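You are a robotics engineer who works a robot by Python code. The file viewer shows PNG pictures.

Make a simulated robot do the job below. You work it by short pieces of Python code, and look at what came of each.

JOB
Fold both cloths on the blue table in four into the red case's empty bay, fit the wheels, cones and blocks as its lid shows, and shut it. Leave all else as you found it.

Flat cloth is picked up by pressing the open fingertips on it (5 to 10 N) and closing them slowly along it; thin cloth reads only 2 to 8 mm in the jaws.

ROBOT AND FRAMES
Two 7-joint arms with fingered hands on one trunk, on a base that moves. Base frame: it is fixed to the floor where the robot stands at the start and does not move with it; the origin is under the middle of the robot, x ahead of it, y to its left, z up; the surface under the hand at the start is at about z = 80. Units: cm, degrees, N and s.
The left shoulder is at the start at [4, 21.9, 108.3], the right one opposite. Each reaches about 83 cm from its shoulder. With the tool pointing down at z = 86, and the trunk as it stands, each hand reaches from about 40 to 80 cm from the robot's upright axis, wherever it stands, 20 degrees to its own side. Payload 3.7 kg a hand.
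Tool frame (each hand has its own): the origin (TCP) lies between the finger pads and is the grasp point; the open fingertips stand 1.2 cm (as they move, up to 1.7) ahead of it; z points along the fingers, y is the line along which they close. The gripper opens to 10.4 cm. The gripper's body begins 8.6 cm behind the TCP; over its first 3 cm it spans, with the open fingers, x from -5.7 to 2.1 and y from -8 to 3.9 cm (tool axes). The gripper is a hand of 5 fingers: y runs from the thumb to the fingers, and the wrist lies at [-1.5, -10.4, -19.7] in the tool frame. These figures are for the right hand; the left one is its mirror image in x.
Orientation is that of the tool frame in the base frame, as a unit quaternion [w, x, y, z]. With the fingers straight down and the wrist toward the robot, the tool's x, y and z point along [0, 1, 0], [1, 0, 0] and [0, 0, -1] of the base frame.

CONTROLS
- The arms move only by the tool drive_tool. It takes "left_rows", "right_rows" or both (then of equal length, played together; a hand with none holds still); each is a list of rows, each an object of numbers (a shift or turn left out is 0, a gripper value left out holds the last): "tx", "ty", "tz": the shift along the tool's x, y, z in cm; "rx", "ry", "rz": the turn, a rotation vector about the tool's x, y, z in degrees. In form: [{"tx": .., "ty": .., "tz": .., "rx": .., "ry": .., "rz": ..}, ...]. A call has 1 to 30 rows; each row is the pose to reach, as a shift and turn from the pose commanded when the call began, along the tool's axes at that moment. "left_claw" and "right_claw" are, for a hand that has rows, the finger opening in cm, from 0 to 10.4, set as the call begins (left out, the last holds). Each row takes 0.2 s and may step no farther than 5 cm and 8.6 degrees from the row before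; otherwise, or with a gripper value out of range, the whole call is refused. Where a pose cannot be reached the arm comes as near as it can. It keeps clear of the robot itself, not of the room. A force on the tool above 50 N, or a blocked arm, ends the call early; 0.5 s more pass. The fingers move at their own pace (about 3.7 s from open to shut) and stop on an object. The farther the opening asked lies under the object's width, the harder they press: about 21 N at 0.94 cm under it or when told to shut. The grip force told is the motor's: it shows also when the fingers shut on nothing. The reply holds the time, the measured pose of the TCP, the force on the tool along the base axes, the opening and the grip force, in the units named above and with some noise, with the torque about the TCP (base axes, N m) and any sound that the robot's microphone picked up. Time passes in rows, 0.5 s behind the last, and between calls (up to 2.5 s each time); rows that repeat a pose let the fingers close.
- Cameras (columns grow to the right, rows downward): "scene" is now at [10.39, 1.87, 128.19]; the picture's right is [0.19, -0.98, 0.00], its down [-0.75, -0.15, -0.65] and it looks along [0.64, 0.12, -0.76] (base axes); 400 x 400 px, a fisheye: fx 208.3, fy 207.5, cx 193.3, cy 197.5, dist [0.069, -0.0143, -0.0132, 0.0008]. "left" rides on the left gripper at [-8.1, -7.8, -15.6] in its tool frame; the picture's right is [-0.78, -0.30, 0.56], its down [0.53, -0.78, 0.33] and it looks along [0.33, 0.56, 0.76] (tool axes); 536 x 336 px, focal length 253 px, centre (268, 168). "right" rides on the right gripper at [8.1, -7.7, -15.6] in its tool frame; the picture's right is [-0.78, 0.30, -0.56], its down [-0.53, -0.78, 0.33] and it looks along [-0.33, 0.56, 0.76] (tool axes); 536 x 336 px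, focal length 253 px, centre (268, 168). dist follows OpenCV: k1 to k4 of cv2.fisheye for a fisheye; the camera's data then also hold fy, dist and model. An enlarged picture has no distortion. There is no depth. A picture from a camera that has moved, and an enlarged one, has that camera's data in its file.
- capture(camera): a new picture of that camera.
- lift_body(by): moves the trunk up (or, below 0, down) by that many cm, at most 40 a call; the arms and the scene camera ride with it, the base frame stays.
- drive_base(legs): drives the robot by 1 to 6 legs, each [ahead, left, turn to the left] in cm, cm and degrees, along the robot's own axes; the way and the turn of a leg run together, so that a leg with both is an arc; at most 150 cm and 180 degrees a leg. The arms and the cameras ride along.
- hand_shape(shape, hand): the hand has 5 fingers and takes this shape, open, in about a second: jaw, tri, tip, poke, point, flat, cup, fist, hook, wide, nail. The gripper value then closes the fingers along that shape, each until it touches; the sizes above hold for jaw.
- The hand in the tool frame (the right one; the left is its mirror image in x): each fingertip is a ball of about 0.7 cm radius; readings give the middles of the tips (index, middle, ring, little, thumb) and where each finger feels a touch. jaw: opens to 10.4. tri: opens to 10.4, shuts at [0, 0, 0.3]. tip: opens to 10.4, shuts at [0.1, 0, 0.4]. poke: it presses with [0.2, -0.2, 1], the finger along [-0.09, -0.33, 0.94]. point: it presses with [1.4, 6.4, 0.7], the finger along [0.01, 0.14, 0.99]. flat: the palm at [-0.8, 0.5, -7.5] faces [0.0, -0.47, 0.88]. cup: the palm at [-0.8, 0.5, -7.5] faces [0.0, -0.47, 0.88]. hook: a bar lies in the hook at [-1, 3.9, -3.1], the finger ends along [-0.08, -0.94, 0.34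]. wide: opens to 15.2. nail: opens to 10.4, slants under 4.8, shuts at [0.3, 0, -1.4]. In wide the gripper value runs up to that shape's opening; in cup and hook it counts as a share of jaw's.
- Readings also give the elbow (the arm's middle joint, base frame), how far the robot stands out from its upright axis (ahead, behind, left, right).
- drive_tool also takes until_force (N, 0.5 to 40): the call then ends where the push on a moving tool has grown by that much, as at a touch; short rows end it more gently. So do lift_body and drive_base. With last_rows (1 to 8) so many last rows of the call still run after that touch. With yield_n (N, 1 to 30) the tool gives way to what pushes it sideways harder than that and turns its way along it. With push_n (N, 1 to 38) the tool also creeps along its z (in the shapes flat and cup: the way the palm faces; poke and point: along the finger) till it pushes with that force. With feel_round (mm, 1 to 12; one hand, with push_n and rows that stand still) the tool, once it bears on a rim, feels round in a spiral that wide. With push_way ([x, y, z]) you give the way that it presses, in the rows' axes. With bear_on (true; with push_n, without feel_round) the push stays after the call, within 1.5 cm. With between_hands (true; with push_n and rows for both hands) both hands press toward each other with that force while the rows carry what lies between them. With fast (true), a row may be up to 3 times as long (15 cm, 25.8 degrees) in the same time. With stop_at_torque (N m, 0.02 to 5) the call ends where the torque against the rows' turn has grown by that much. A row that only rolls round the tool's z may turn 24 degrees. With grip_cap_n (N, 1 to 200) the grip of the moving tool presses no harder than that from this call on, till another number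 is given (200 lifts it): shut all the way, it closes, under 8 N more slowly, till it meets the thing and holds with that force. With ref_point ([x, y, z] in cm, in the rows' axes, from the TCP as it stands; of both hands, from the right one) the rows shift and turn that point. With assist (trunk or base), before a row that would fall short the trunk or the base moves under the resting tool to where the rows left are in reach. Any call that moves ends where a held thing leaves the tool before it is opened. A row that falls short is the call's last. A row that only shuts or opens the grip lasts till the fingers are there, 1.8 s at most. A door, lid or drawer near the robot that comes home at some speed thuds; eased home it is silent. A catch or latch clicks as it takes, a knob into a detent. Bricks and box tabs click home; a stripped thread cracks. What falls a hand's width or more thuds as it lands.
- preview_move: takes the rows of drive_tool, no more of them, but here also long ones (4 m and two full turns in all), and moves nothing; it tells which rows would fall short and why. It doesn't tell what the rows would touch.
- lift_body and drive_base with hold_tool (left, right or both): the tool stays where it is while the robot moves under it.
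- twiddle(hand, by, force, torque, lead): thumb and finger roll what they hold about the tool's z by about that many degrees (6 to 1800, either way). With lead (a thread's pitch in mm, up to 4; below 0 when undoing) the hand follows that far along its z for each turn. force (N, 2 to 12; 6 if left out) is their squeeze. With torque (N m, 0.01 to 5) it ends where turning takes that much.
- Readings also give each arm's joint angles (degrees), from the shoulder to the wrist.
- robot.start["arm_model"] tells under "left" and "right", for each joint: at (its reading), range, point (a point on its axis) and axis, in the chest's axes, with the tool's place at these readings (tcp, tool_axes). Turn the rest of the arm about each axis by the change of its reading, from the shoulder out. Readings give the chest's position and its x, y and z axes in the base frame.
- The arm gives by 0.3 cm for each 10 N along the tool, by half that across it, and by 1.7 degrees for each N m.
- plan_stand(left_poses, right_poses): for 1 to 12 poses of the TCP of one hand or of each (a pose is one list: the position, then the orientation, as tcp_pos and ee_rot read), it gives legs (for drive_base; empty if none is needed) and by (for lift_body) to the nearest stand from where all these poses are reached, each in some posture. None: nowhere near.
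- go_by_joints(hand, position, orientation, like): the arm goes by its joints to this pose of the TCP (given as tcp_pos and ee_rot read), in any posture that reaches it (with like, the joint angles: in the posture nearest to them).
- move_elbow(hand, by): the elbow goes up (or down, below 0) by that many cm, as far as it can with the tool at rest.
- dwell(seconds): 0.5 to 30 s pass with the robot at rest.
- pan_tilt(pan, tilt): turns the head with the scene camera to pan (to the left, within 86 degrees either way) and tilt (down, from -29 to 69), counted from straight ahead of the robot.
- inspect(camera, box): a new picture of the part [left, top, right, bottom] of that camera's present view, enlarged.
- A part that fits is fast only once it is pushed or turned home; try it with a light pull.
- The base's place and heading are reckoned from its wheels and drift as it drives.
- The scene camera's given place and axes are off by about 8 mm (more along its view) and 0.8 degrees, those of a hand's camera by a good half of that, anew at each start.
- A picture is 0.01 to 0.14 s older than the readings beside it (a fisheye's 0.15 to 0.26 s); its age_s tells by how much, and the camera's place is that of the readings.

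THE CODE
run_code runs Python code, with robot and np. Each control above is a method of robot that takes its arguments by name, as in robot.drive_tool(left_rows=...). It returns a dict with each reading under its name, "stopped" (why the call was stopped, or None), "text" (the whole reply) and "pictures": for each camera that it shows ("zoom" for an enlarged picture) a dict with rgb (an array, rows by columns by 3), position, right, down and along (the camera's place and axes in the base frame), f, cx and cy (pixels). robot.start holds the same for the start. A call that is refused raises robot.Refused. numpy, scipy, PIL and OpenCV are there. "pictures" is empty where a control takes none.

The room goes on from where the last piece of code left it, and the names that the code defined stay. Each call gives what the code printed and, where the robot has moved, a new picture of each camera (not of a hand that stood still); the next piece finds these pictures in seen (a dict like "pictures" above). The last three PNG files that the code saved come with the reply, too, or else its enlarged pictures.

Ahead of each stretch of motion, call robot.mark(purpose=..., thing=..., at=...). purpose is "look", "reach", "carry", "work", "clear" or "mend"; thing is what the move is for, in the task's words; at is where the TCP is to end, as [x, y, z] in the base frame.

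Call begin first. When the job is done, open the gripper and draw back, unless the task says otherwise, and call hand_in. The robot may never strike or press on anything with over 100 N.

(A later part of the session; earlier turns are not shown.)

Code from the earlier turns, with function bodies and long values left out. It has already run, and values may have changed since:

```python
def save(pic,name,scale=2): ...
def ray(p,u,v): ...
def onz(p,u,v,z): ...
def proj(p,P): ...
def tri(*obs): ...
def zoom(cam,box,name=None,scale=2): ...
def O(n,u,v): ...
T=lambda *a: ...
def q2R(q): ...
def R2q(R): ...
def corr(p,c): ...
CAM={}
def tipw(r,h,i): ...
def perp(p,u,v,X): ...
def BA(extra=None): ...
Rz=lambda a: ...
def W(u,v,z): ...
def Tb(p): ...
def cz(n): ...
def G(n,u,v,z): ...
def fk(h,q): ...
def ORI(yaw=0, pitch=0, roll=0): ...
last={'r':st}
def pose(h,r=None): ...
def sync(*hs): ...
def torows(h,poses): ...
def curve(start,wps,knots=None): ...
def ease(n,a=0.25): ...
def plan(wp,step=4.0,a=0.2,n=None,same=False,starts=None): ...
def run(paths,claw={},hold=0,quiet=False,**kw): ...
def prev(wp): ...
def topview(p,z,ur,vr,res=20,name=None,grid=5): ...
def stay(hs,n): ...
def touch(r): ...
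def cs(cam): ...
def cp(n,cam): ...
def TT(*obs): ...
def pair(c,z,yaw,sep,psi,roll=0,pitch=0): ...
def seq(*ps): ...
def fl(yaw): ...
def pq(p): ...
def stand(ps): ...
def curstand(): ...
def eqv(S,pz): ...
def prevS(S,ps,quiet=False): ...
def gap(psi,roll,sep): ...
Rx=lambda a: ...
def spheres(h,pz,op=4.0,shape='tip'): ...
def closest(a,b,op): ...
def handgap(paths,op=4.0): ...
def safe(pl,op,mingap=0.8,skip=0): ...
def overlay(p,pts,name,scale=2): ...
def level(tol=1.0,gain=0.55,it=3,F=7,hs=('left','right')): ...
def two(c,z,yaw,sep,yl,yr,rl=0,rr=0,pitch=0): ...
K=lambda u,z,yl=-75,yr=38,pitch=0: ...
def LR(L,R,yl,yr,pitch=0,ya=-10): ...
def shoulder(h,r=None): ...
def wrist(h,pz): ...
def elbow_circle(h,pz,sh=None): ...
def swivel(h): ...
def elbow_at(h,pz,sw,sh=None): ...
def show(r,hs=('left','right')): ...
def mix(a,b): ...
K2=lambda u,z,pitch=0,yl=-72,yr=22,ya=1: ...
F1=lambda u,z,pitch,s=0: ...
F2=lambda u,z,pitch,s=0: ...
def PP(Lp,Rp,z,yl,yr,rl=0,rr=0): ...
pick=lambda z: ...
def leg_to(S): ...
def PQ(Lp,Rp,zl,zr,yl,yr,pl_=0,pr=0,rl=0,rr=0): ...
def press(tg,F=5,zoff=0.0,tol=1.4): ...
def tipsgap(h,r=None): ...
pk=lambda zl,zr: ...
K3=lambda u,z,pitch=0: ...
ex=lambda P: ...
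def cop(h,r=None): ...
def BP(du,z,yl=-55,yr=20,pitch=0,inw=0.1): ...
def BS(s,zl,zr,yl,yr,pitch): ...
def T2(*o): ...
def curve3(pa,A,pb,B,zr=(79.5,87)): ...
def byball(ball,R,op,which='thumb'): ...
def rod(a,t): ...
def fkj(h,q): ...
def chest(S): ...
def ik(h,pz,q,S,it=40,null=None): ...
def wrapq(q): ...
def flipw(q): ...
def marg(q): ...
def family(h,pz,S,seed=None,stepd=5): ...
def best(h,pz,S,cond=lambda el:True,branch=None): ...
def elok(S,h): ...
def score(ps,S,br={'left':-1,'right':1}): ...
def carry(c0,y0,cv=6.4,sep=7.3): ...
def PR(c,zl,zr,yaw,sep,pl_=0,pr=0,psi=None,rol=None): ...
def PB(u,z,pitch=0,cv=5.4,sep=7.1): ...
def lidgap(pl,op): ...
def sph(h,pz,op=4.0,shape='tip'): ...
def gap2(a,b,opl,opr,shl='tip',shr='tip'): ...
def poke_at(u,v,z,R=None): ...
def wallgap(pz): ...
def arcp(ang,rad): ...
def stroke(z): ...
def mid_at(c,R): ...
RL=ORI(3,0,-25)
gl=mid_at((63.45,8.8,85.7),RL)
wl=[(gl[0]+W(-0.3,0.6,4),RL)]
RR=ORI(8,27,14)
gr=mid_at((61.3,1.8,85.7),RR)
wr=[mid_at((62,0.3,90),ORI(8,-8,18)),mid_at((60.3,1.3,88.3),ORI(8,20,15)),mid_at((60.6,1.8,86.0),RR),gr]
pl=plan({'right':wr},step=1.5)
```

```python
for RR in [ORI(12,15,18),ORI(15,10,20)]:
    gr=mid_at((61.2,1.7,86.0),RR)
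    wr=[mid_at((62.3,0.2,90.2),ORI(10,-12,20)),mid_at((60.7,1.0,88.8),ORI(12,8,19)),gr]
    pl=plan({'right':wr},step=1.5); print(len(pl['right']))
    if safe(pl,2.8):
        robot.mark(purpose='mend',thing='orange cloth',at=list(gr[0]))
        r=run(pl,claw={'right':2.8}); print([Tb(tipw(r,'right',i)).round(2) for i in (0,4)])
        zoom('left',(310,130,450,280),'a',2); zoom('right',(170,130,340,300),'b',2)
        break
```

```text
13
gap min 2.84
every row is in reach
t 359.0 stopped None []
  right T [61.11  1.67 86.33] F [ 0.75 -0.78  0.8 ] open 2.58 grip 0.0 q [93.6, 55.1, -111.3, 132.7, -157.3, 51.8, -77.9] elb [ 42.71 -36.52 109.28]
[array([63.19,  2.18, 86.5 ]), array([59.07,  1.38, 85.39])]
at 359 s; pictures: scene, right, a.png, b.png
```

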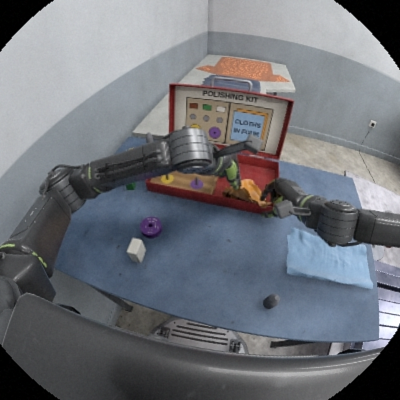

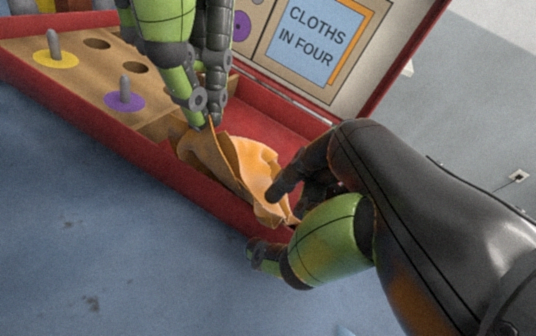

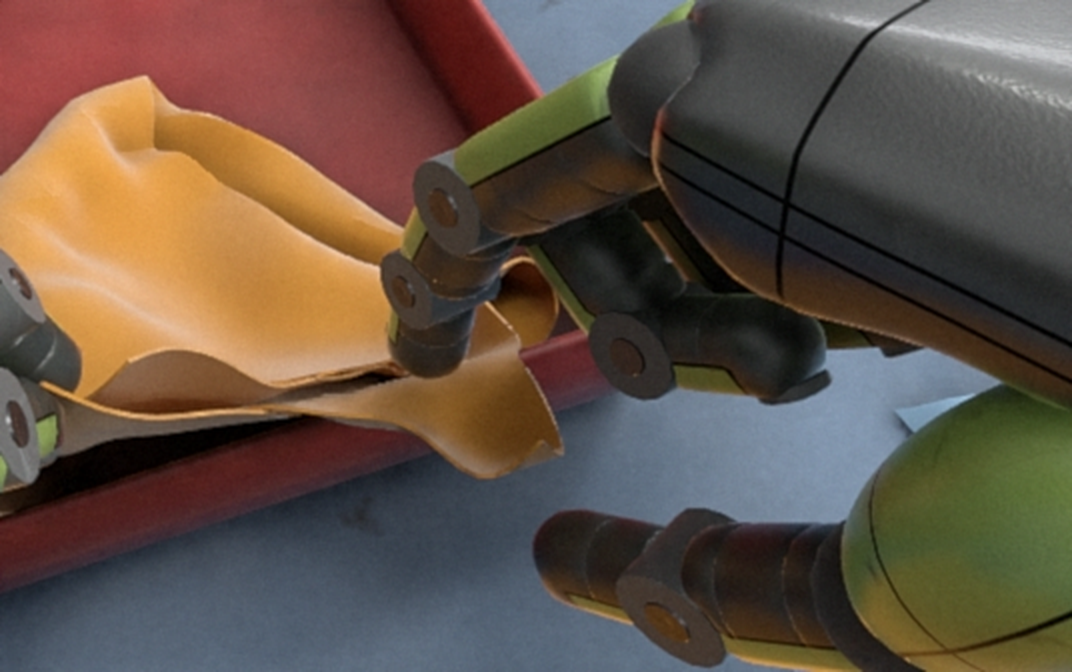

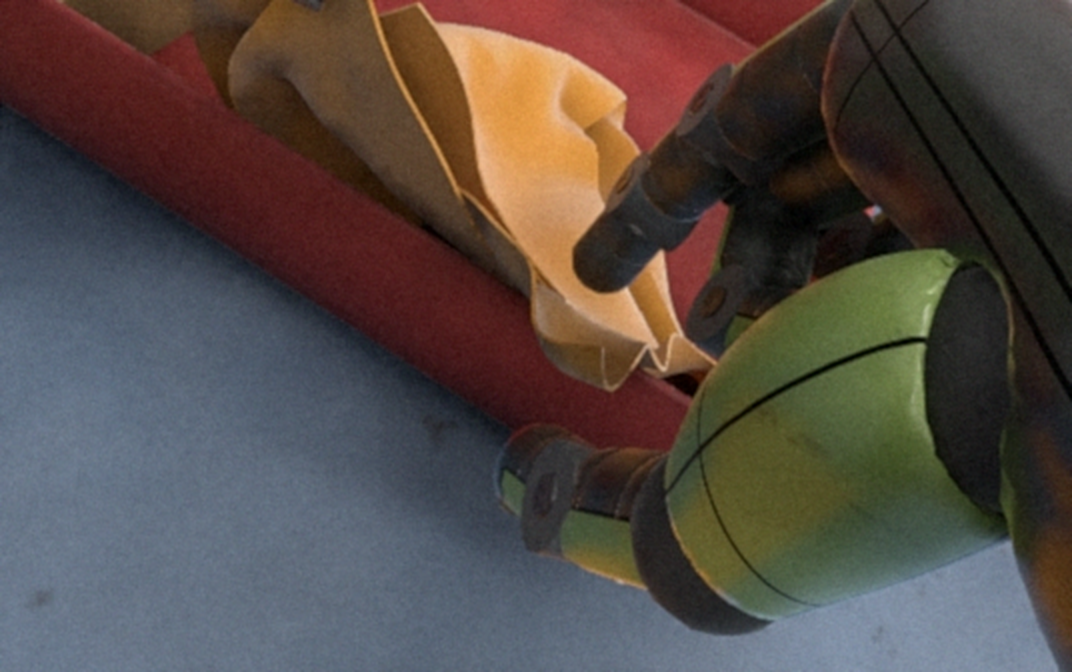

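```python
g2=mid_at((61.35,1.45,85.9),RR)
r=run(plan({'right':[g2]},n=2,a=0),hold=3,claw={'right':0}); print(tipsgap('right'),r['right_fingertips'])
zoom('left',(310,130,450,280),'a',2); zoom('right',(170,130,340,300),'b',2)
```

```text
t 360.4 stopped None []
  right T [61.25  1.41 86.15] F [ 0.52 -0.42  0.9 ] open 0.0 grip 21.1 q [93.5, 55.6, -111.4, 132.4, -157.4, 51.2, -78.2] elb [ 42.48 -36.65 109.29]
1.24 [[0.18, 0.61, 0.49], [-0.9, -0.47, -4.77], [-2.51, -0.69, -5.52], [-3.63, -0.76, -6.2], [0.02, -0.62, 0.46]]
at 361 s; pictures: scene, right, a.png, b.png
```

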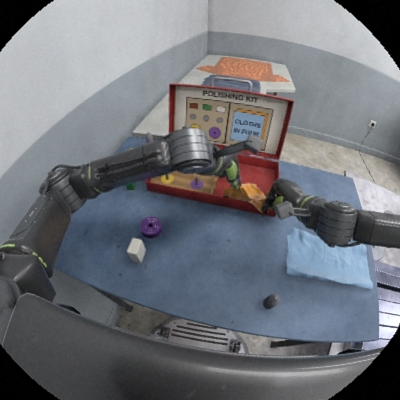

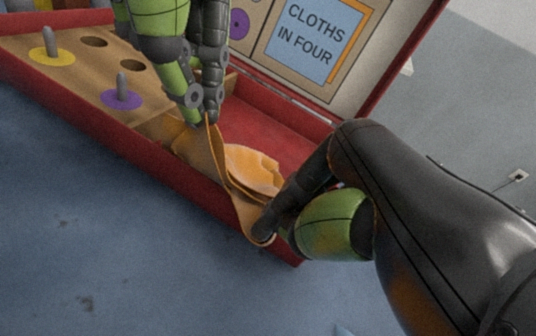

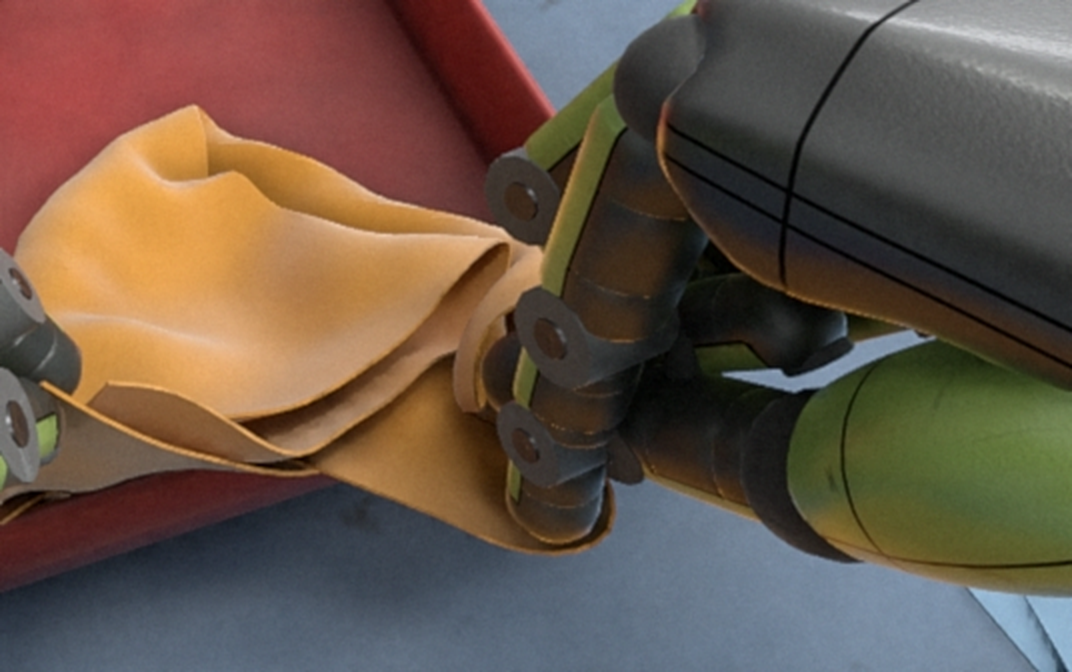

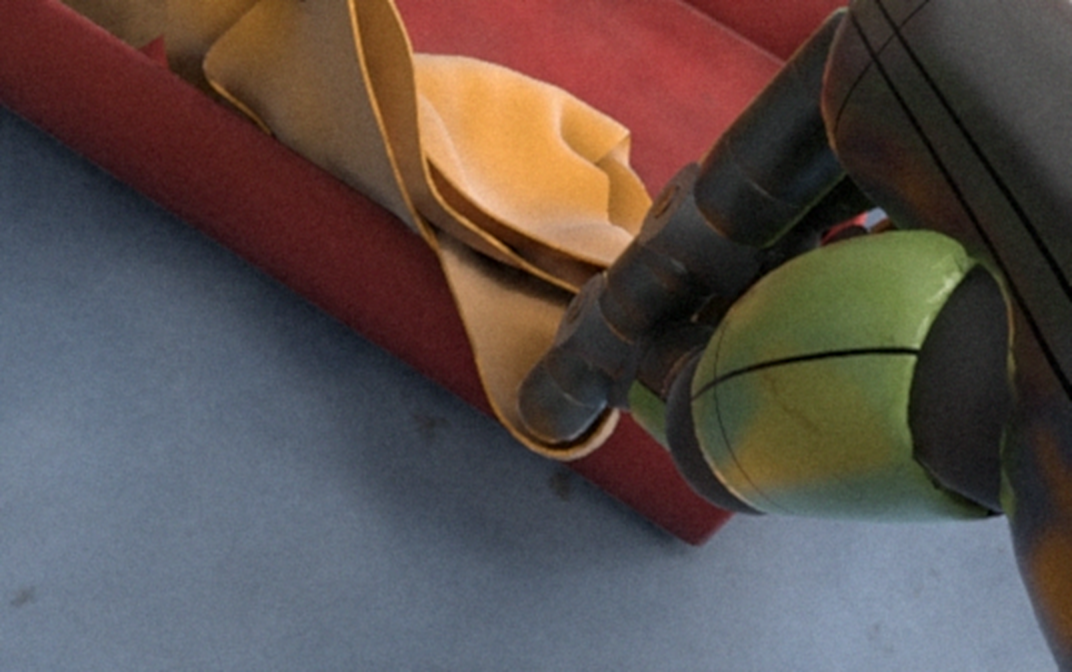

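```python
robot.mark(purpose='mend',thing='orange cloth',at=list(W(61,-3,110)))
sync()
wl=[(W(62.5,10.5,94),ORI(0,5,-20))]; wr=[(W(61.3,0.3,93),ORI(12,12,17))]
pl=plan({'left':wl,'right':wr},same=True,step=1.8)
if safe(pl,1.0):
    r=run(pl,grip_cap_n=11); print(r['left_fingertips'],r['right_fingertips'])
    zoom('left',(230,100,460,300),'a',2); zoom('right',(130,100,340,300),'b',2)
```

```text
gap [6.1 6.  5.2 4.5 4.2]
every row is in reach
t 362.4 stopped None []
  left T [62.51 10.51 93.96] F [ 0.27 -0.16 -0.1 ] open 0.0 grip 10.9 q [74.2, 27.9, -67.6, 118.5, 45.3, -83.7, 83.7] elb [ 44.69  45.91 101.49]
  right T [61.27  0.31 93.05] F [ 0.52 -0.42  0.5 ] open 0.0 grip 11.1 q [108.7, 57.8, -110.5, 133.5, -134.7, 51.6, -88.4] elb [ 40.85 -37.53 113.9 ]
[[-0.32, 0.26, 0.35], [0.84, -0.27, -5.91], [2.5, -0.44, -6.52], [3.71, -0.66, -7.02], [0.4, -0.24, 0.24]] [[0.42, -0.85, 0.01], [-0.83, 0.19, -5.34], [-2.51, -0.4, -6.6], [-3.69, -0.59, -6.93], [-0.83, 0.49, -0.09]]
at 362 s; pictures: scene, right, left, a.png, b.png
```

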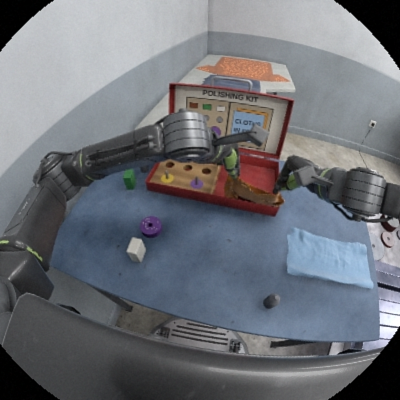

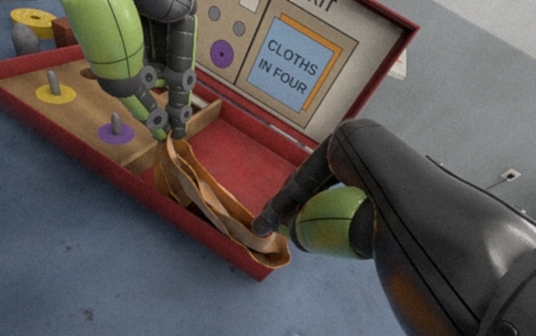

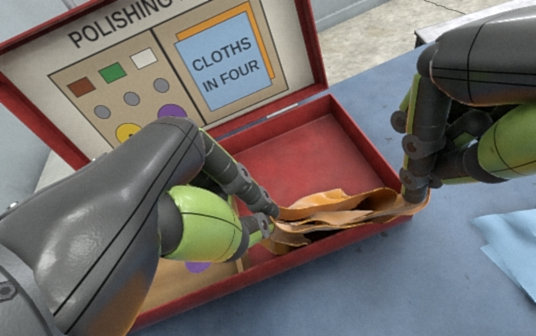

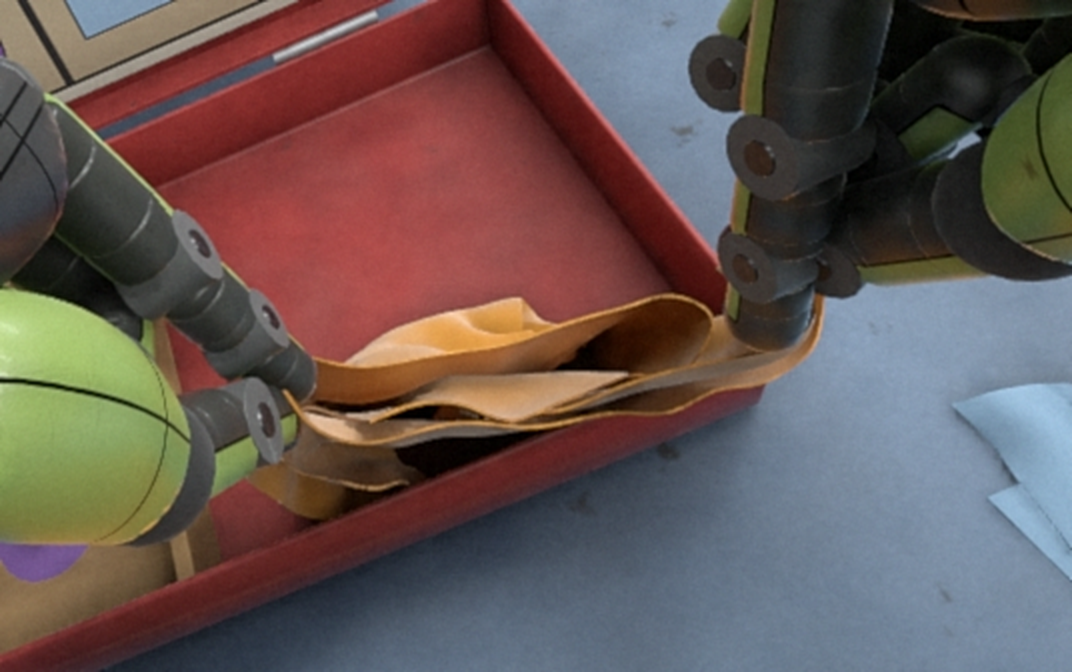

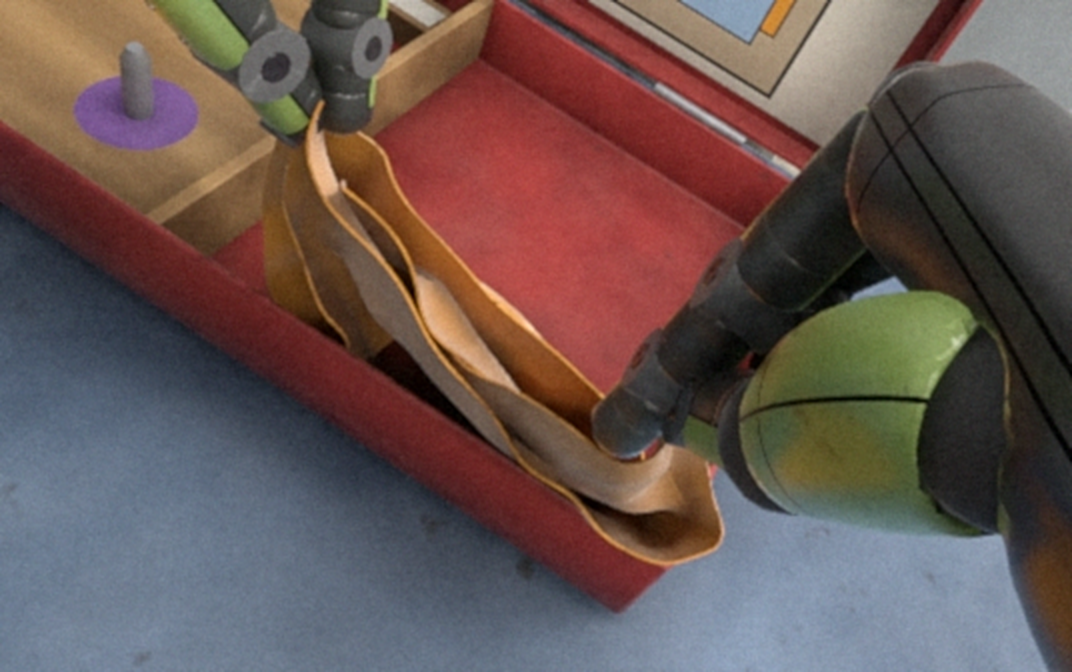

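```python
SB=np.array([4.5,1.5,0,108.6]); print(leg_to(SB))
r=robot.drive_base(legs=[leg_to(SB)],hold_tool='both'); last['r']=r; sync(); show(r); print(curstand())
```

```text
[-11.7, -6.0, -4.5]
t 365.6 stopped None []
  left T [62.71 10.71 93.97] F [-0.08  0.12 -0.4 ] open 0.0 grip 11.2 q [73.5, 36.6, -62.7, 99.5, 52.7, -70.5, 64.0] elb [ 33.95  41.33 102.11]
  right T [61.63  0.5  93.06] F [ 0.48 -0.62  0.9 ] open 0.0 grip 11.1 q [104.3, 31.6, -108.5, 100.8, -125.5, 41.3, -96.4] elb [ 35.68 -34.94 115.02]
[  4.01   2.09   0.3  108.68]
at 366 s; pictures: scene, right
```

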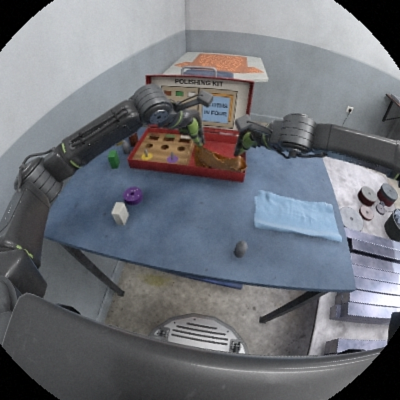

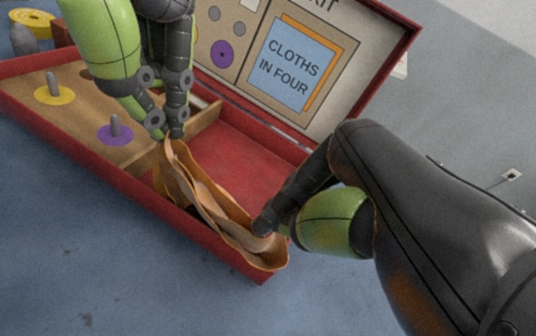

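```python
def SH(u,z,sep,pitch,cv=8.0,du=0,rol=12,yw=8): return PQ((u+du/2,cv+sep/2),(u-du/2,cv-sep/2),z,z,-yw,yw,pitch,pitch,-rol,rol)
wps=[SH(61,101,14,12,6.2,rol=16),SH(59,107,19.5,16,7.3,rol=14),SH(58,110.5,22.5,18,8)]
pl=plan(seq(*wps),same=True,step=2.5); print(len(pl['left']))
if safe(pl,1.0):
    robot.mark(purpose='mend',thing='orange cloth',at=list(wps[-1]['left'][0]))
    r=run(pl); print(r['left_fingertips'],r['right_fingertips'])
    zoom('scene',(140,50,300,220),'c',2)
```

```text
11
gap [ 4.2  4.2  4.5  5.2  6.3  7.6  9.1 10.5 11.5 12.2 12.4]
every row is in reach
t 368.9 stopped None []
  left T [ 58.05  19.2  110.45] F [-0.35  0.28 -0.2 ] open 0.0 grip 11.2 q [87.4, 50.4, -53.1, 109.4, 66.4, -78.0, 48.8] elb [ 29.75  47.27 109.1 ]
  right T [ 58.03  -3.21 110.49] F [ 0.23 -0.36  0.7 ] open 0.0 grip 10.7 q [125.3, 37.1, -102.2, 107.3, -107.6, 56.9, -104.3] elb [ 30.27 -37.54 123.79]
[[-0.32, 0.26, 0.35], [0.84, -0.27, -5.91], [2.5, -0.44, -6.52], [3.71, -0.66, -7.02], [0.4, -0.24, 0.24]] [[0.42, -0.85, 0.01], [-0.83, 0.19, -5.34], [-2.51, -0.4, -6.6], [-3.69, -0.59, -6.93], [-0.76, 0.41, 0.13]]
at 370 s; pictures: scene, right, left, c.png
```

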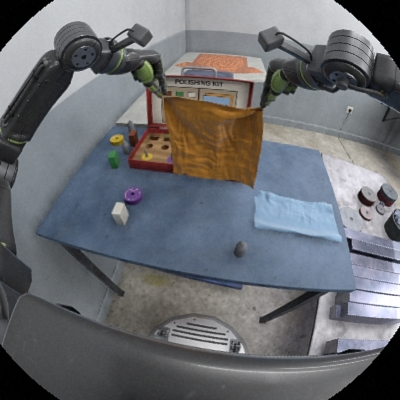

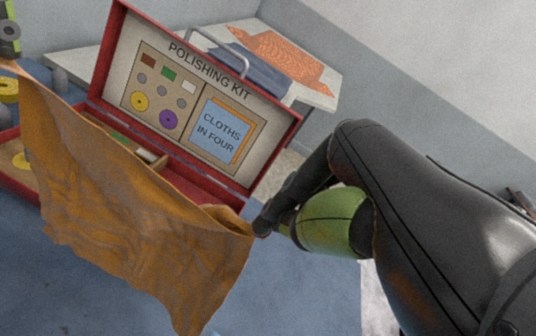

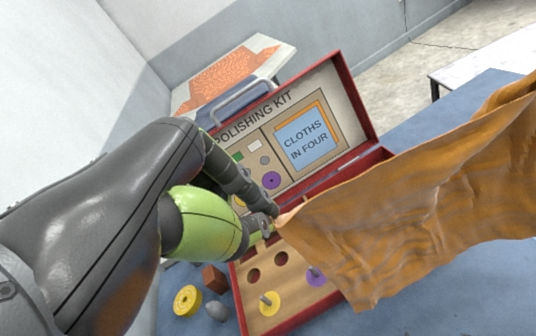

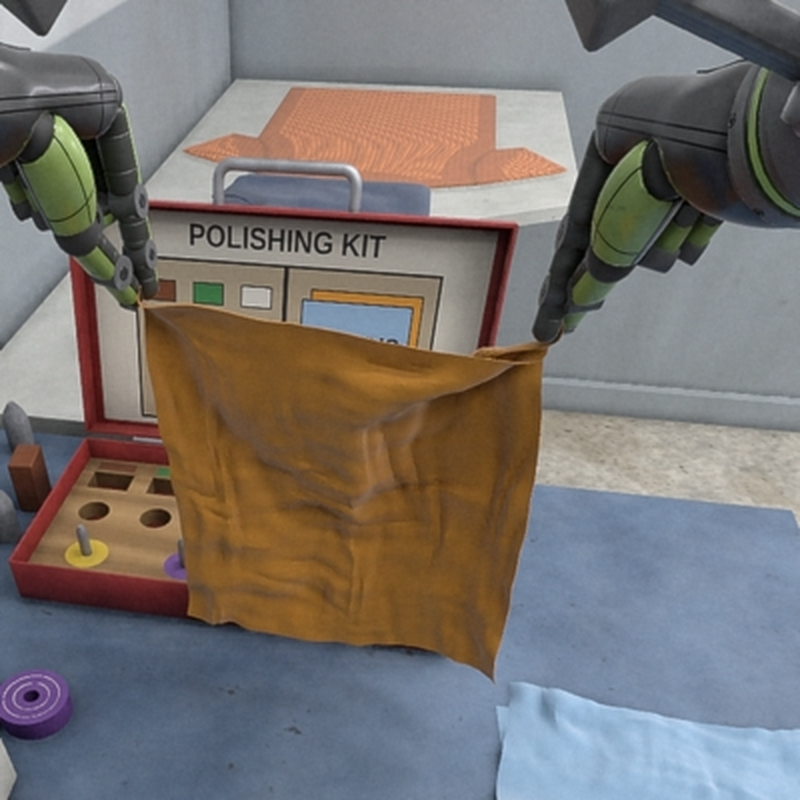

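```python
zoom('scene',(225,90,285,140),'d',2); CAM['d']='scene'; zoom('right',(160,160,320,290),'b',2); zoom('left',(440,40,536,140),'a',2)
rr_=cs('right'); ll_=cs('left')
print('BL',TT((cz('c'),189/2,616/2),(ll_,355,315)),'BR',TT((cz('c'),494/2,682/2),(rr_,185,345)))
```

```text
BL (array([58.76, 18.64, 84.64]), [0.2, 0.2]) BR (array([56.15, -5.51, 84.66]), [0.38, 0.38])
at 371 s; pictures: d.png, b.png, a.png
```

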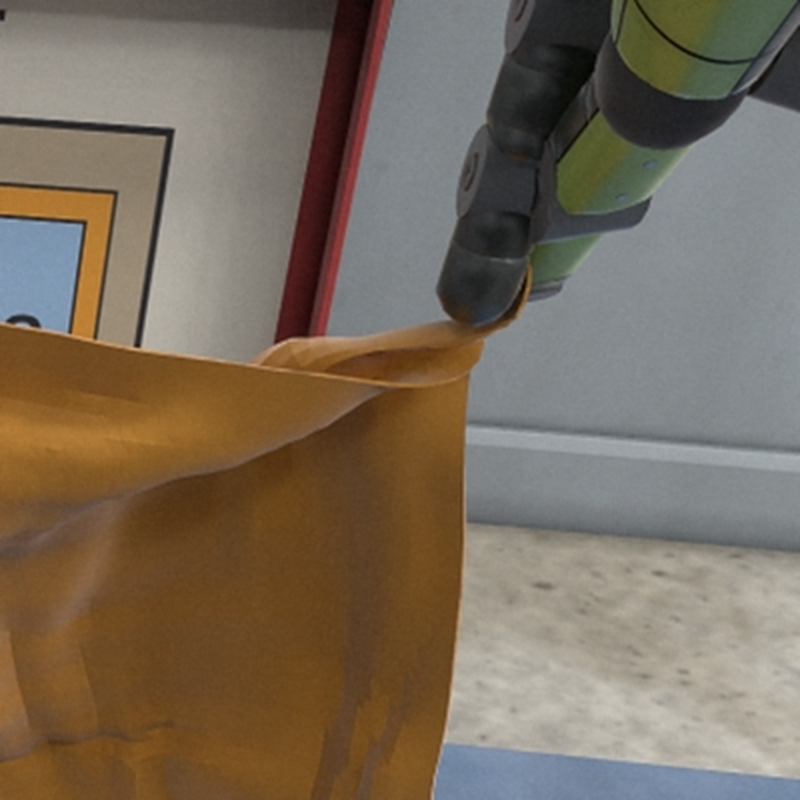

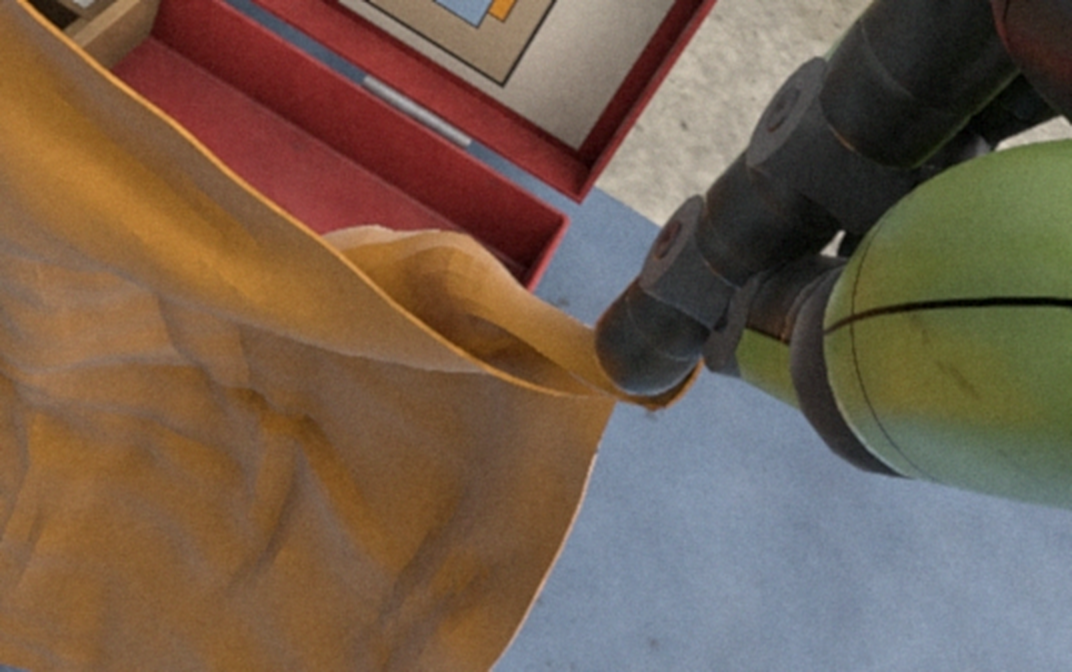

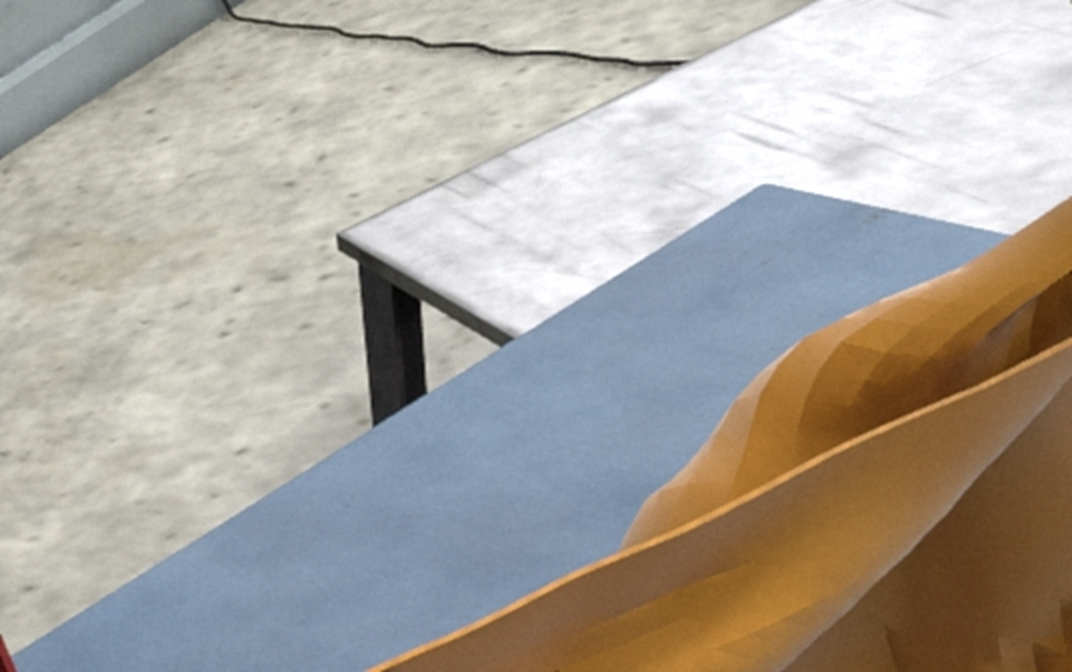

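```python
import time
pc=zoom('scene',[60,40,360,340],'c',2)
pa=zoom('left',[0,0,536,336],'a',2); pb=zoom('right',[0,0,536,336],'b',2)
show(last['r'])
print(CAM)
```

```text
t 368.9 stopped None []
  left T [ 58.05  19.2  110.45] F [-0.35  0.28 -0.2 ] open 0.0 grip 11.2 q [87.4, 50.4, -53.1, 109.4, 66.4, -78.0, 48.8] elb [ 29.75  47.27 109.1 ]
  right T [ 58.03  -3.21 110.49] F [ 0.23 -0.36  0.7 ] open 0.0 grip 10.7 q [125.3, 37.1, -102.2, 107.3, -107.6, 56.9, -104.3] elb [ 30.27 -37.54 123.79]
{'tray': 'scene', 'parts': 'scene', 'lid': 'scene', 'L0tray': 'left', 'L0parts': 'left', 'R0': 'right', 'Sorange': 'scene', 'Sblue': 'scene', 'Sbay': 'scene', 'Snear': 'scene', 'L0': 'left', 'Scone': 'scene', 'L0cl': 'left', 'Slh': 'scene', 'Srh': 'scene', 'Sparts2': 'scene', 'L1tray': 'left', 'R1tray': 'right', 'S1tray': 'scene', 'S1strip': 'scene', 'S1near': 'scene', 'a': 'left', 'b': 'right', 'c': 'scene', 'R2': 'right', 'L2': 'left', 'd': 'scene'}
at 371 s; pictures: c.png, a.png, b.png
```

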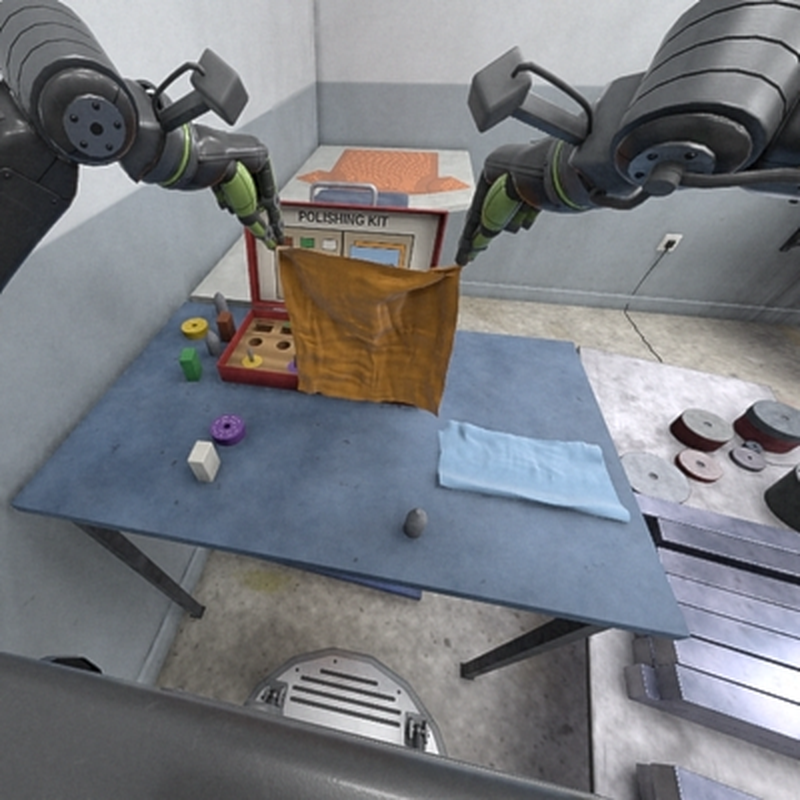

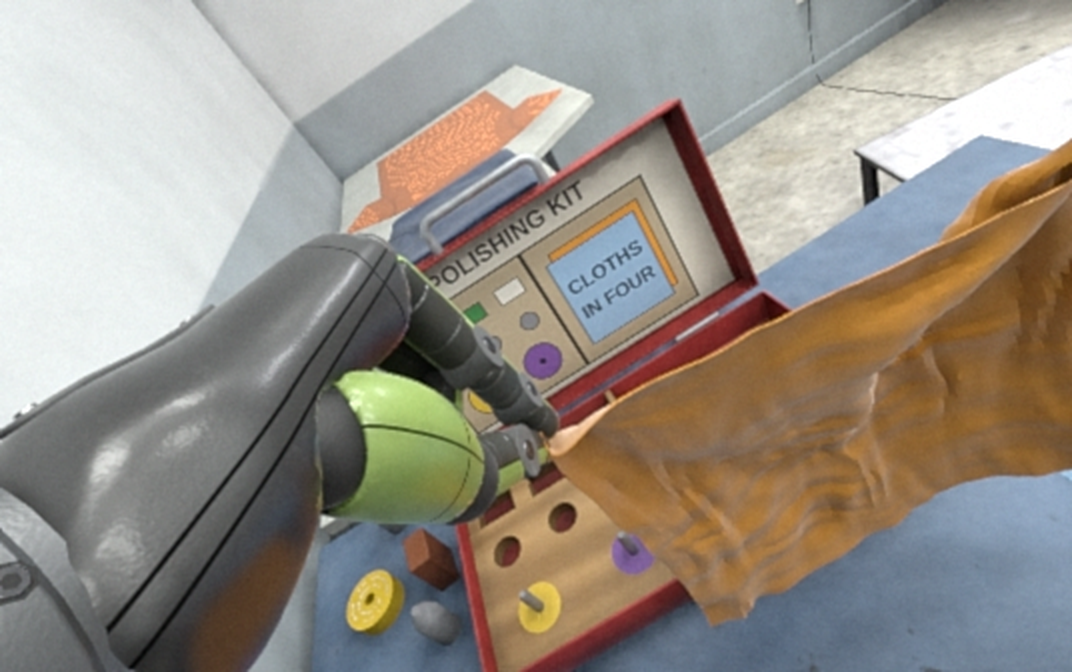

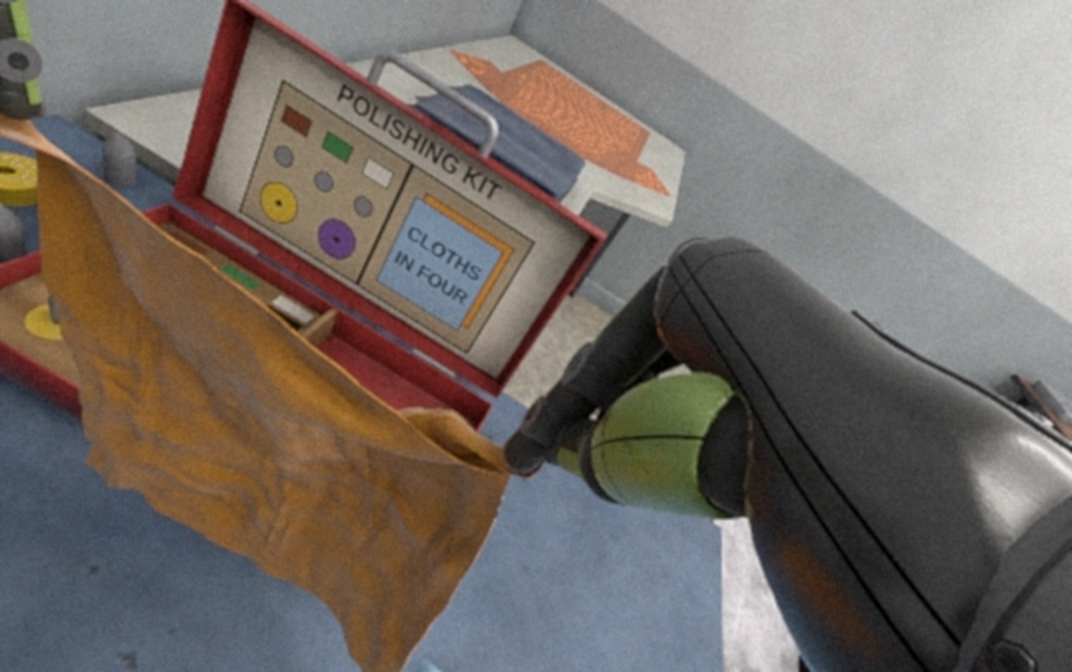

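```python
pc=zoom('scene',[190,115,260,185],'c',2)
pa=zoom('left',[400,30,536,166],'a',2); pb=zoom('right',[170,160,310,300],'b',2)
print(last['r']['text'])
```

```text
t: 368.9
left_tcp_pos: [52.52, 31.31, 110.45]
left_ee_rot: [0.181, 0.679, 0.71, 0.044]
left_force: [-0.4, 0.2, -0.2]
left_moment: [-0.03, -0.06, -0.02]
left_opening: 0.0
left_finger_force: 11.2
left_shape: tip
left_fingertips: [[-0.32, 0.26, 0.35], [0.84, -0.27, -5.91], [2.5, -0.44, -6.52], [3.71, -0.66, -7.02], [0.4, -0.24, 0.24]]
left_joint angles: [87.4, 50.4, -53.1, 109.4, 66.4, -78.0, 48.8]
left_elbow: [18.81, 52.59, 109.1]
right_tcp_pos: [57.35, 9.43, 110.49]
right_ee_rot: [0.001, 0.544, 0.818, 0.186]
right_force: [0.3, -0.3, 0.7]
right_moment: [-0.01, 0.09, 0.04]
right_opening: 0.0
right_finger_force: 10.7
right_shape: tip
right_fingertips: [[0.42, -0.85, 0.01], [-0.83, 0.19, -5.34], [-2.51, -0.4, -6.6], [-3.69, -0.59, -6.93], [-0.76, 0.41, 0.13]]
right_joint angles: [125.3, 37.1, -102.2, 107.3, -107.6, 56.9, -104.3]
right_elbow: [37.68, -30.1, 123.79]
left joints allow a turn about the tool's z of: [180.0, -160.0]
right joints allow a turn about the tool's z of: [160.0, -40.0]
trunk travel left (down, up): [-32.5, 14.7]
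robot x, y, heading: [3.47, 2.93, 12.8]
stands out: [57.0, 39.0, 53.0, 46.0]
chest position: [4.04, 2.94, 108.8]
chest axes: [[0.9758, 0.2185, -0.0019], [-0.2185, 0.9758, -0.0005], [0.0018, 0.0009, 1.0]]
head pan, tilt: [11.2, 49.5]
stops so far: 1
at 371 s; pictures: c.png, a.png, b.png
```

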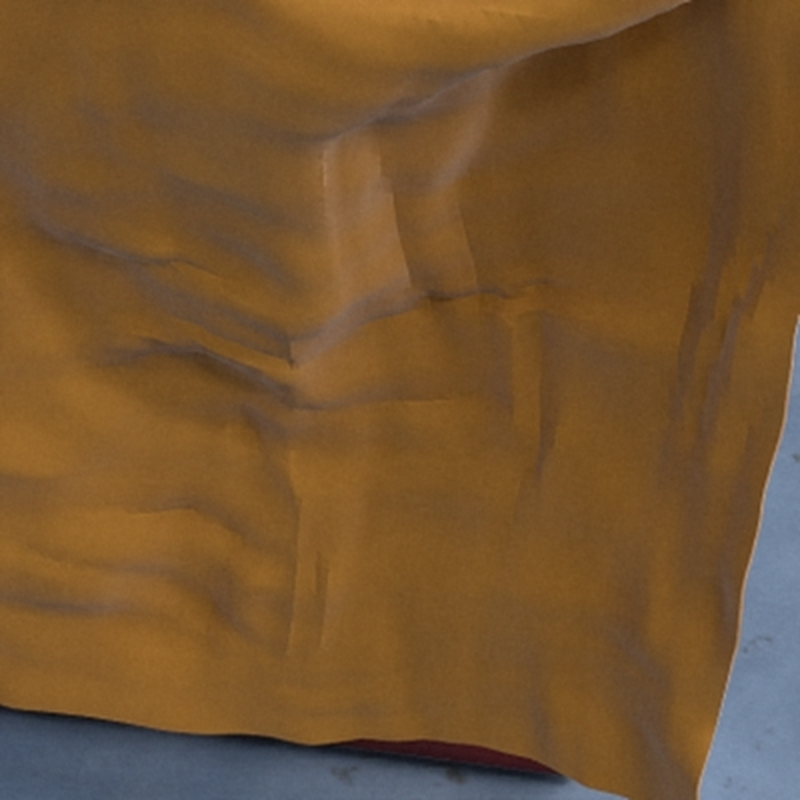

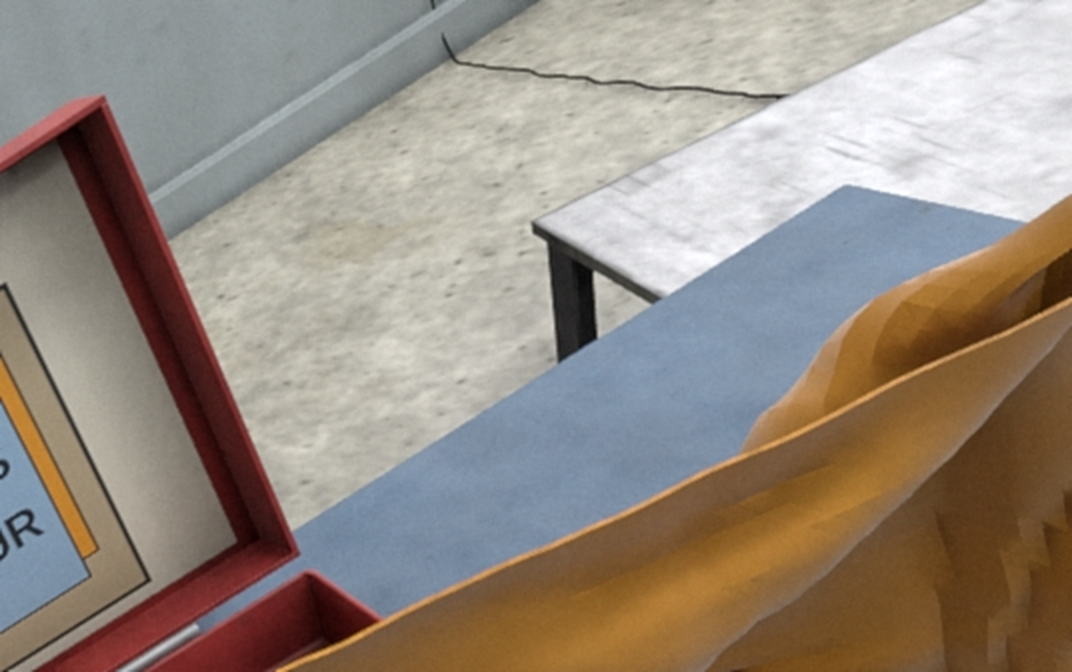

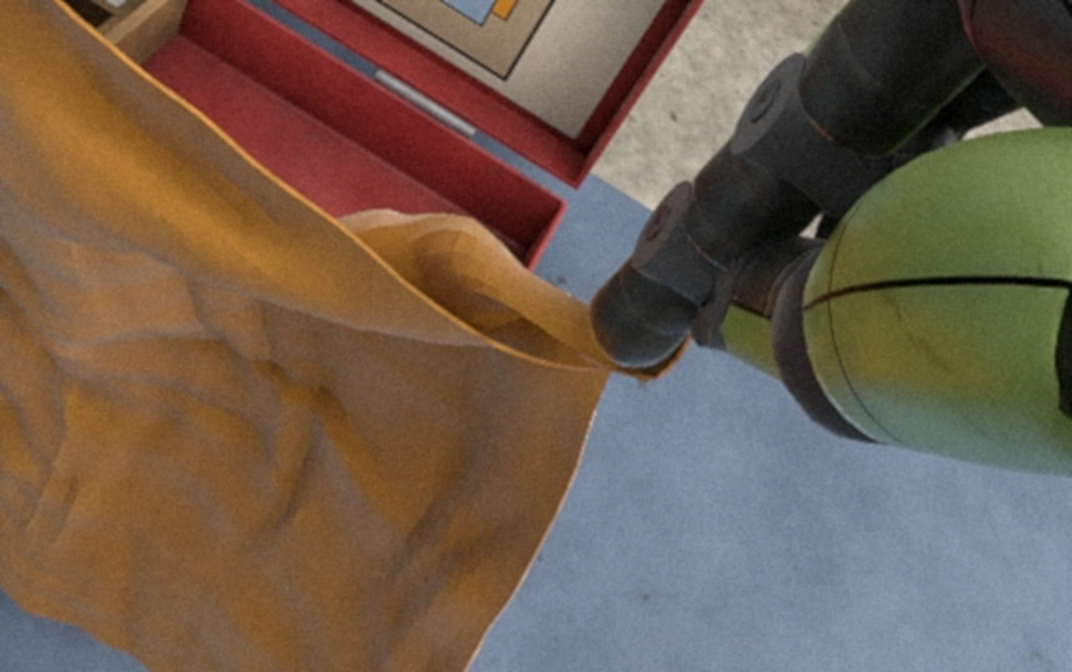

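```python
wp=seq(SH(60.3,107.6,23.2,16,du=-1.0),SH(58.0,105.0,23.3,15,du=-1.0),SH(52.5,100.3,23.3,12,du=-0.7),SH(47.5,95.6,23.3,9,du=-0.4),SH(43.8,92.0,23.3,6))
pl=plan(wp,step=1.6,same=True)
print(len(pl['left'])); print([tuple(Tb(p[0])[[0,2]]) for p in pl['left']])
ok=safe(pl,0)
print(ok,lidgap(pl,0))
```

```text
24
[(np.float64(58.149310170548056), np.float64(110.39690062790672)), (np.float64(58.55095395920511), np.float64(110.08642662589875)), (np.float64(59.076685258221985), np.float64(109.56513272771105)), (np.float64(59.5481407587235), np.float64(108.82755145929973)), (np.float64(59.78957399832429), np.float64(107.87090608573521)), (np.float64(59.45289711721768), np.float64(106.81525141472662)), (np.float64(58.32496813107069), np.float64(105.73649698756894)), (np.float64(57.22262794422252), np.float64(104.724647400652)), (np.float64(56.21375058874869), np.float64(103.78754493950554)), (np.float64(55.17627005422845), np.float64(102.89183870209995)), (np.float64(54.12745023873228), np.float64(102.01432839584291)), (np.float64(53.08455504033064), np.float64(101.13181372814202)), (np.float64(52.06473112997995), np.float64(100.22120698903268)), (np.float64(51.06328317397816), np.float64(99.28299712533537)), (np.float64(50.07009122463484), np.float64(98.33168853563099)), (np.float64(49.08645879195396), np.float64(97.37266528203313)), (np.float64(48.11368938593949), np.float64(96.41131142665533)), (np.float64(47.15308834850462), np.float64(95.45289837606009)), (np.float64(46.205613431822655), np.float64(94.49564050359136)), (np.float64(45.3327986016027), np.float64(93.60083617209413)), (np.float64(44.65826087175437), np.float64(92.90091696668587)), (np.float64(44.18023041180588), np.float64(92.40054404760924)), (np.float64(43.89487791353809), np.float64(92.10015596020831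)), (np.float64(43.800000000000004), np.float64(92.0))]
gap [12.4 12.5 12.7 12.9 13.  13.  13.  13.  13.  12.9 12.9 12.8 12.8 12.7 12.7 12.6 12.6 12.5 12.4 12.4 12.3 12.3 12.3 12.3]
every row is in reach
True 25.9
at 371 s; pictures: scene
```

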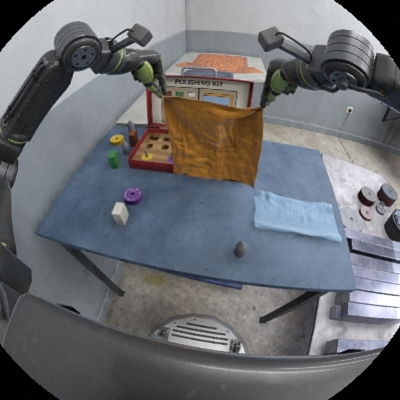

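```python
sw=swivel('left'); print(sw)
for p in pl['left'][::4]+[pl['left'][-1]]:
    print(Tb(p[0]).round(1),[elbow_at('left',p,s).round(1).tolist() for s in (sw-15,sw,sw+15)])
r=robot.preview_move(**{h+'_rows':torows(h,w) for h,w in pl.items()}); print(r['text'])
```

```text
65.66598684162221
[ 58.1  19.3 110.4] [[32.2, 44.3, 104.3], [29.7, 47.3, 109.1], [27.1, 48.9, 114.4]]
[ 59.8  19.6 107.9] [[32.2, 44.0, 103.0], [30.1, 47.0, 107.8], [27.9, 48.5, 113.2]]
[ 56.2  19.7 103.8] [[30.1, 45.2, 99.9], [28.1, 48.4, 105.1], [26.1, 50.1, 111.0]]
[ 52.1  19.7 100.2] [[27.7, 46.2, 97.3], [25.9, 49.6, 102.9], [24.1, 51.4, 109.2]]
[48.1 19.7 96.4] [[24.9, 46.9, 94.6], [23.5, 50.4, 100.5], [22.1, 52.3, 107.2]]
[44.7 19.7 92.9] [[22.1, 47.2, 92.3], [21.2, 50.9, 98.5], [20.4, 52.9, 105.4]]
[43.8 19.7 92. ] [[21.3, 47.2, 91.7], [20.5, 51.0, 97.9], [20.0, 53.0, 104.9]]
every row is in reach
left fingertips at the last pose, as now bent (base frame): [[38.9, 28.3, 91.7], [37.5, 30.6, 97.5], [37.2, 32.3, 97.7], [36.9, 33.6, 98.0], [38.3, 28.9, 91.7]]
right fingertips at the last pose, as now bent (base frame): [[42.7, 5.9, 92.0], [43.9, 3.8, 97.1], [44.0, 1.9, 97.9], [44.2, 0.7, 98.0], [44.3, 5.3, 91.8]]
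at 371 s; pictures: scene
```

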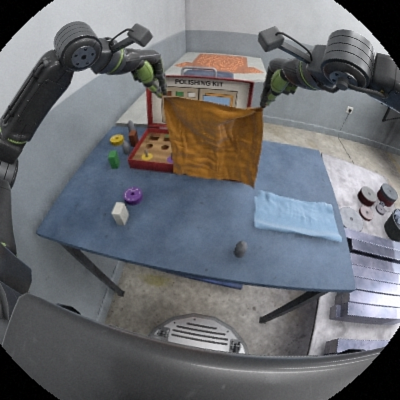

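```python
wp=seq(SH(60.3,107.6,23.2,16,du=-1.0),SH(58.0,105.0,23.3,15,du=-1.0,rol=11.5),SH(52.5,100.3,23.3,12,du=-0.7,rol=10,yw=7),SH(47.5,95.6,23.3,9,du=-0.4,rol=9,yw=6),SH(43.8,92.0,23.3,6,rol=8,yw=5))
pl=plan(wp,step=1.6,same=True)
p=pl['left'][-1]; print([elbow_at('left',p,s).round(1).tolist() for s in (sw-15,sw,sw+15)])
if safe(pl,0):
    robot.mark(purpose='work',thing='orange cloth',at=pl['left'][-1][0].round(1).tolist())
    r=run(pl)
pc=zoom('scene',[130,130,290,290],'c',2)
pa=zoom('left',[0,0,536,336],'a',2); pb=zoom('right',[0,0,536,336],'b',2)
```

```text
[[23.1, 46.2, 91.9], [22.6, 50.1, 98.1], [22.1, 52.2, 105.1]]
gap [12.4 12.5 12.7 12.9 13.  12.9 12.8 12.6 12.3 12.  11.7 11.4 11.  10.8 10.6 10.3 10.   9.8  9.5  9.2  9.   8.8  8.7  8.6]
every row is in reach
t 376.5 stopped None []
  left T [43.88 19.55 92.  ] F [-0.02 -0.1  -0.4 ] open 0.0 grip 11.2 q [67.0, 65.0, -60.7, 142.5, 52.9, -80.0, 71.5] elb [ 22.36  51.89 103.79]
  right T [43.82 -3.78 91.97] F [ 0.35 -0.28  0.6 ] open 0.0 grip 11.1 q [114.1, 35.9, -110.8, 137.8, -127.0, 72.1, -71.1] elb [ 33.18 -37.05 119.1 ]
at 377 s; pictures: scene, right, left, c.png, a.png, b.png
```

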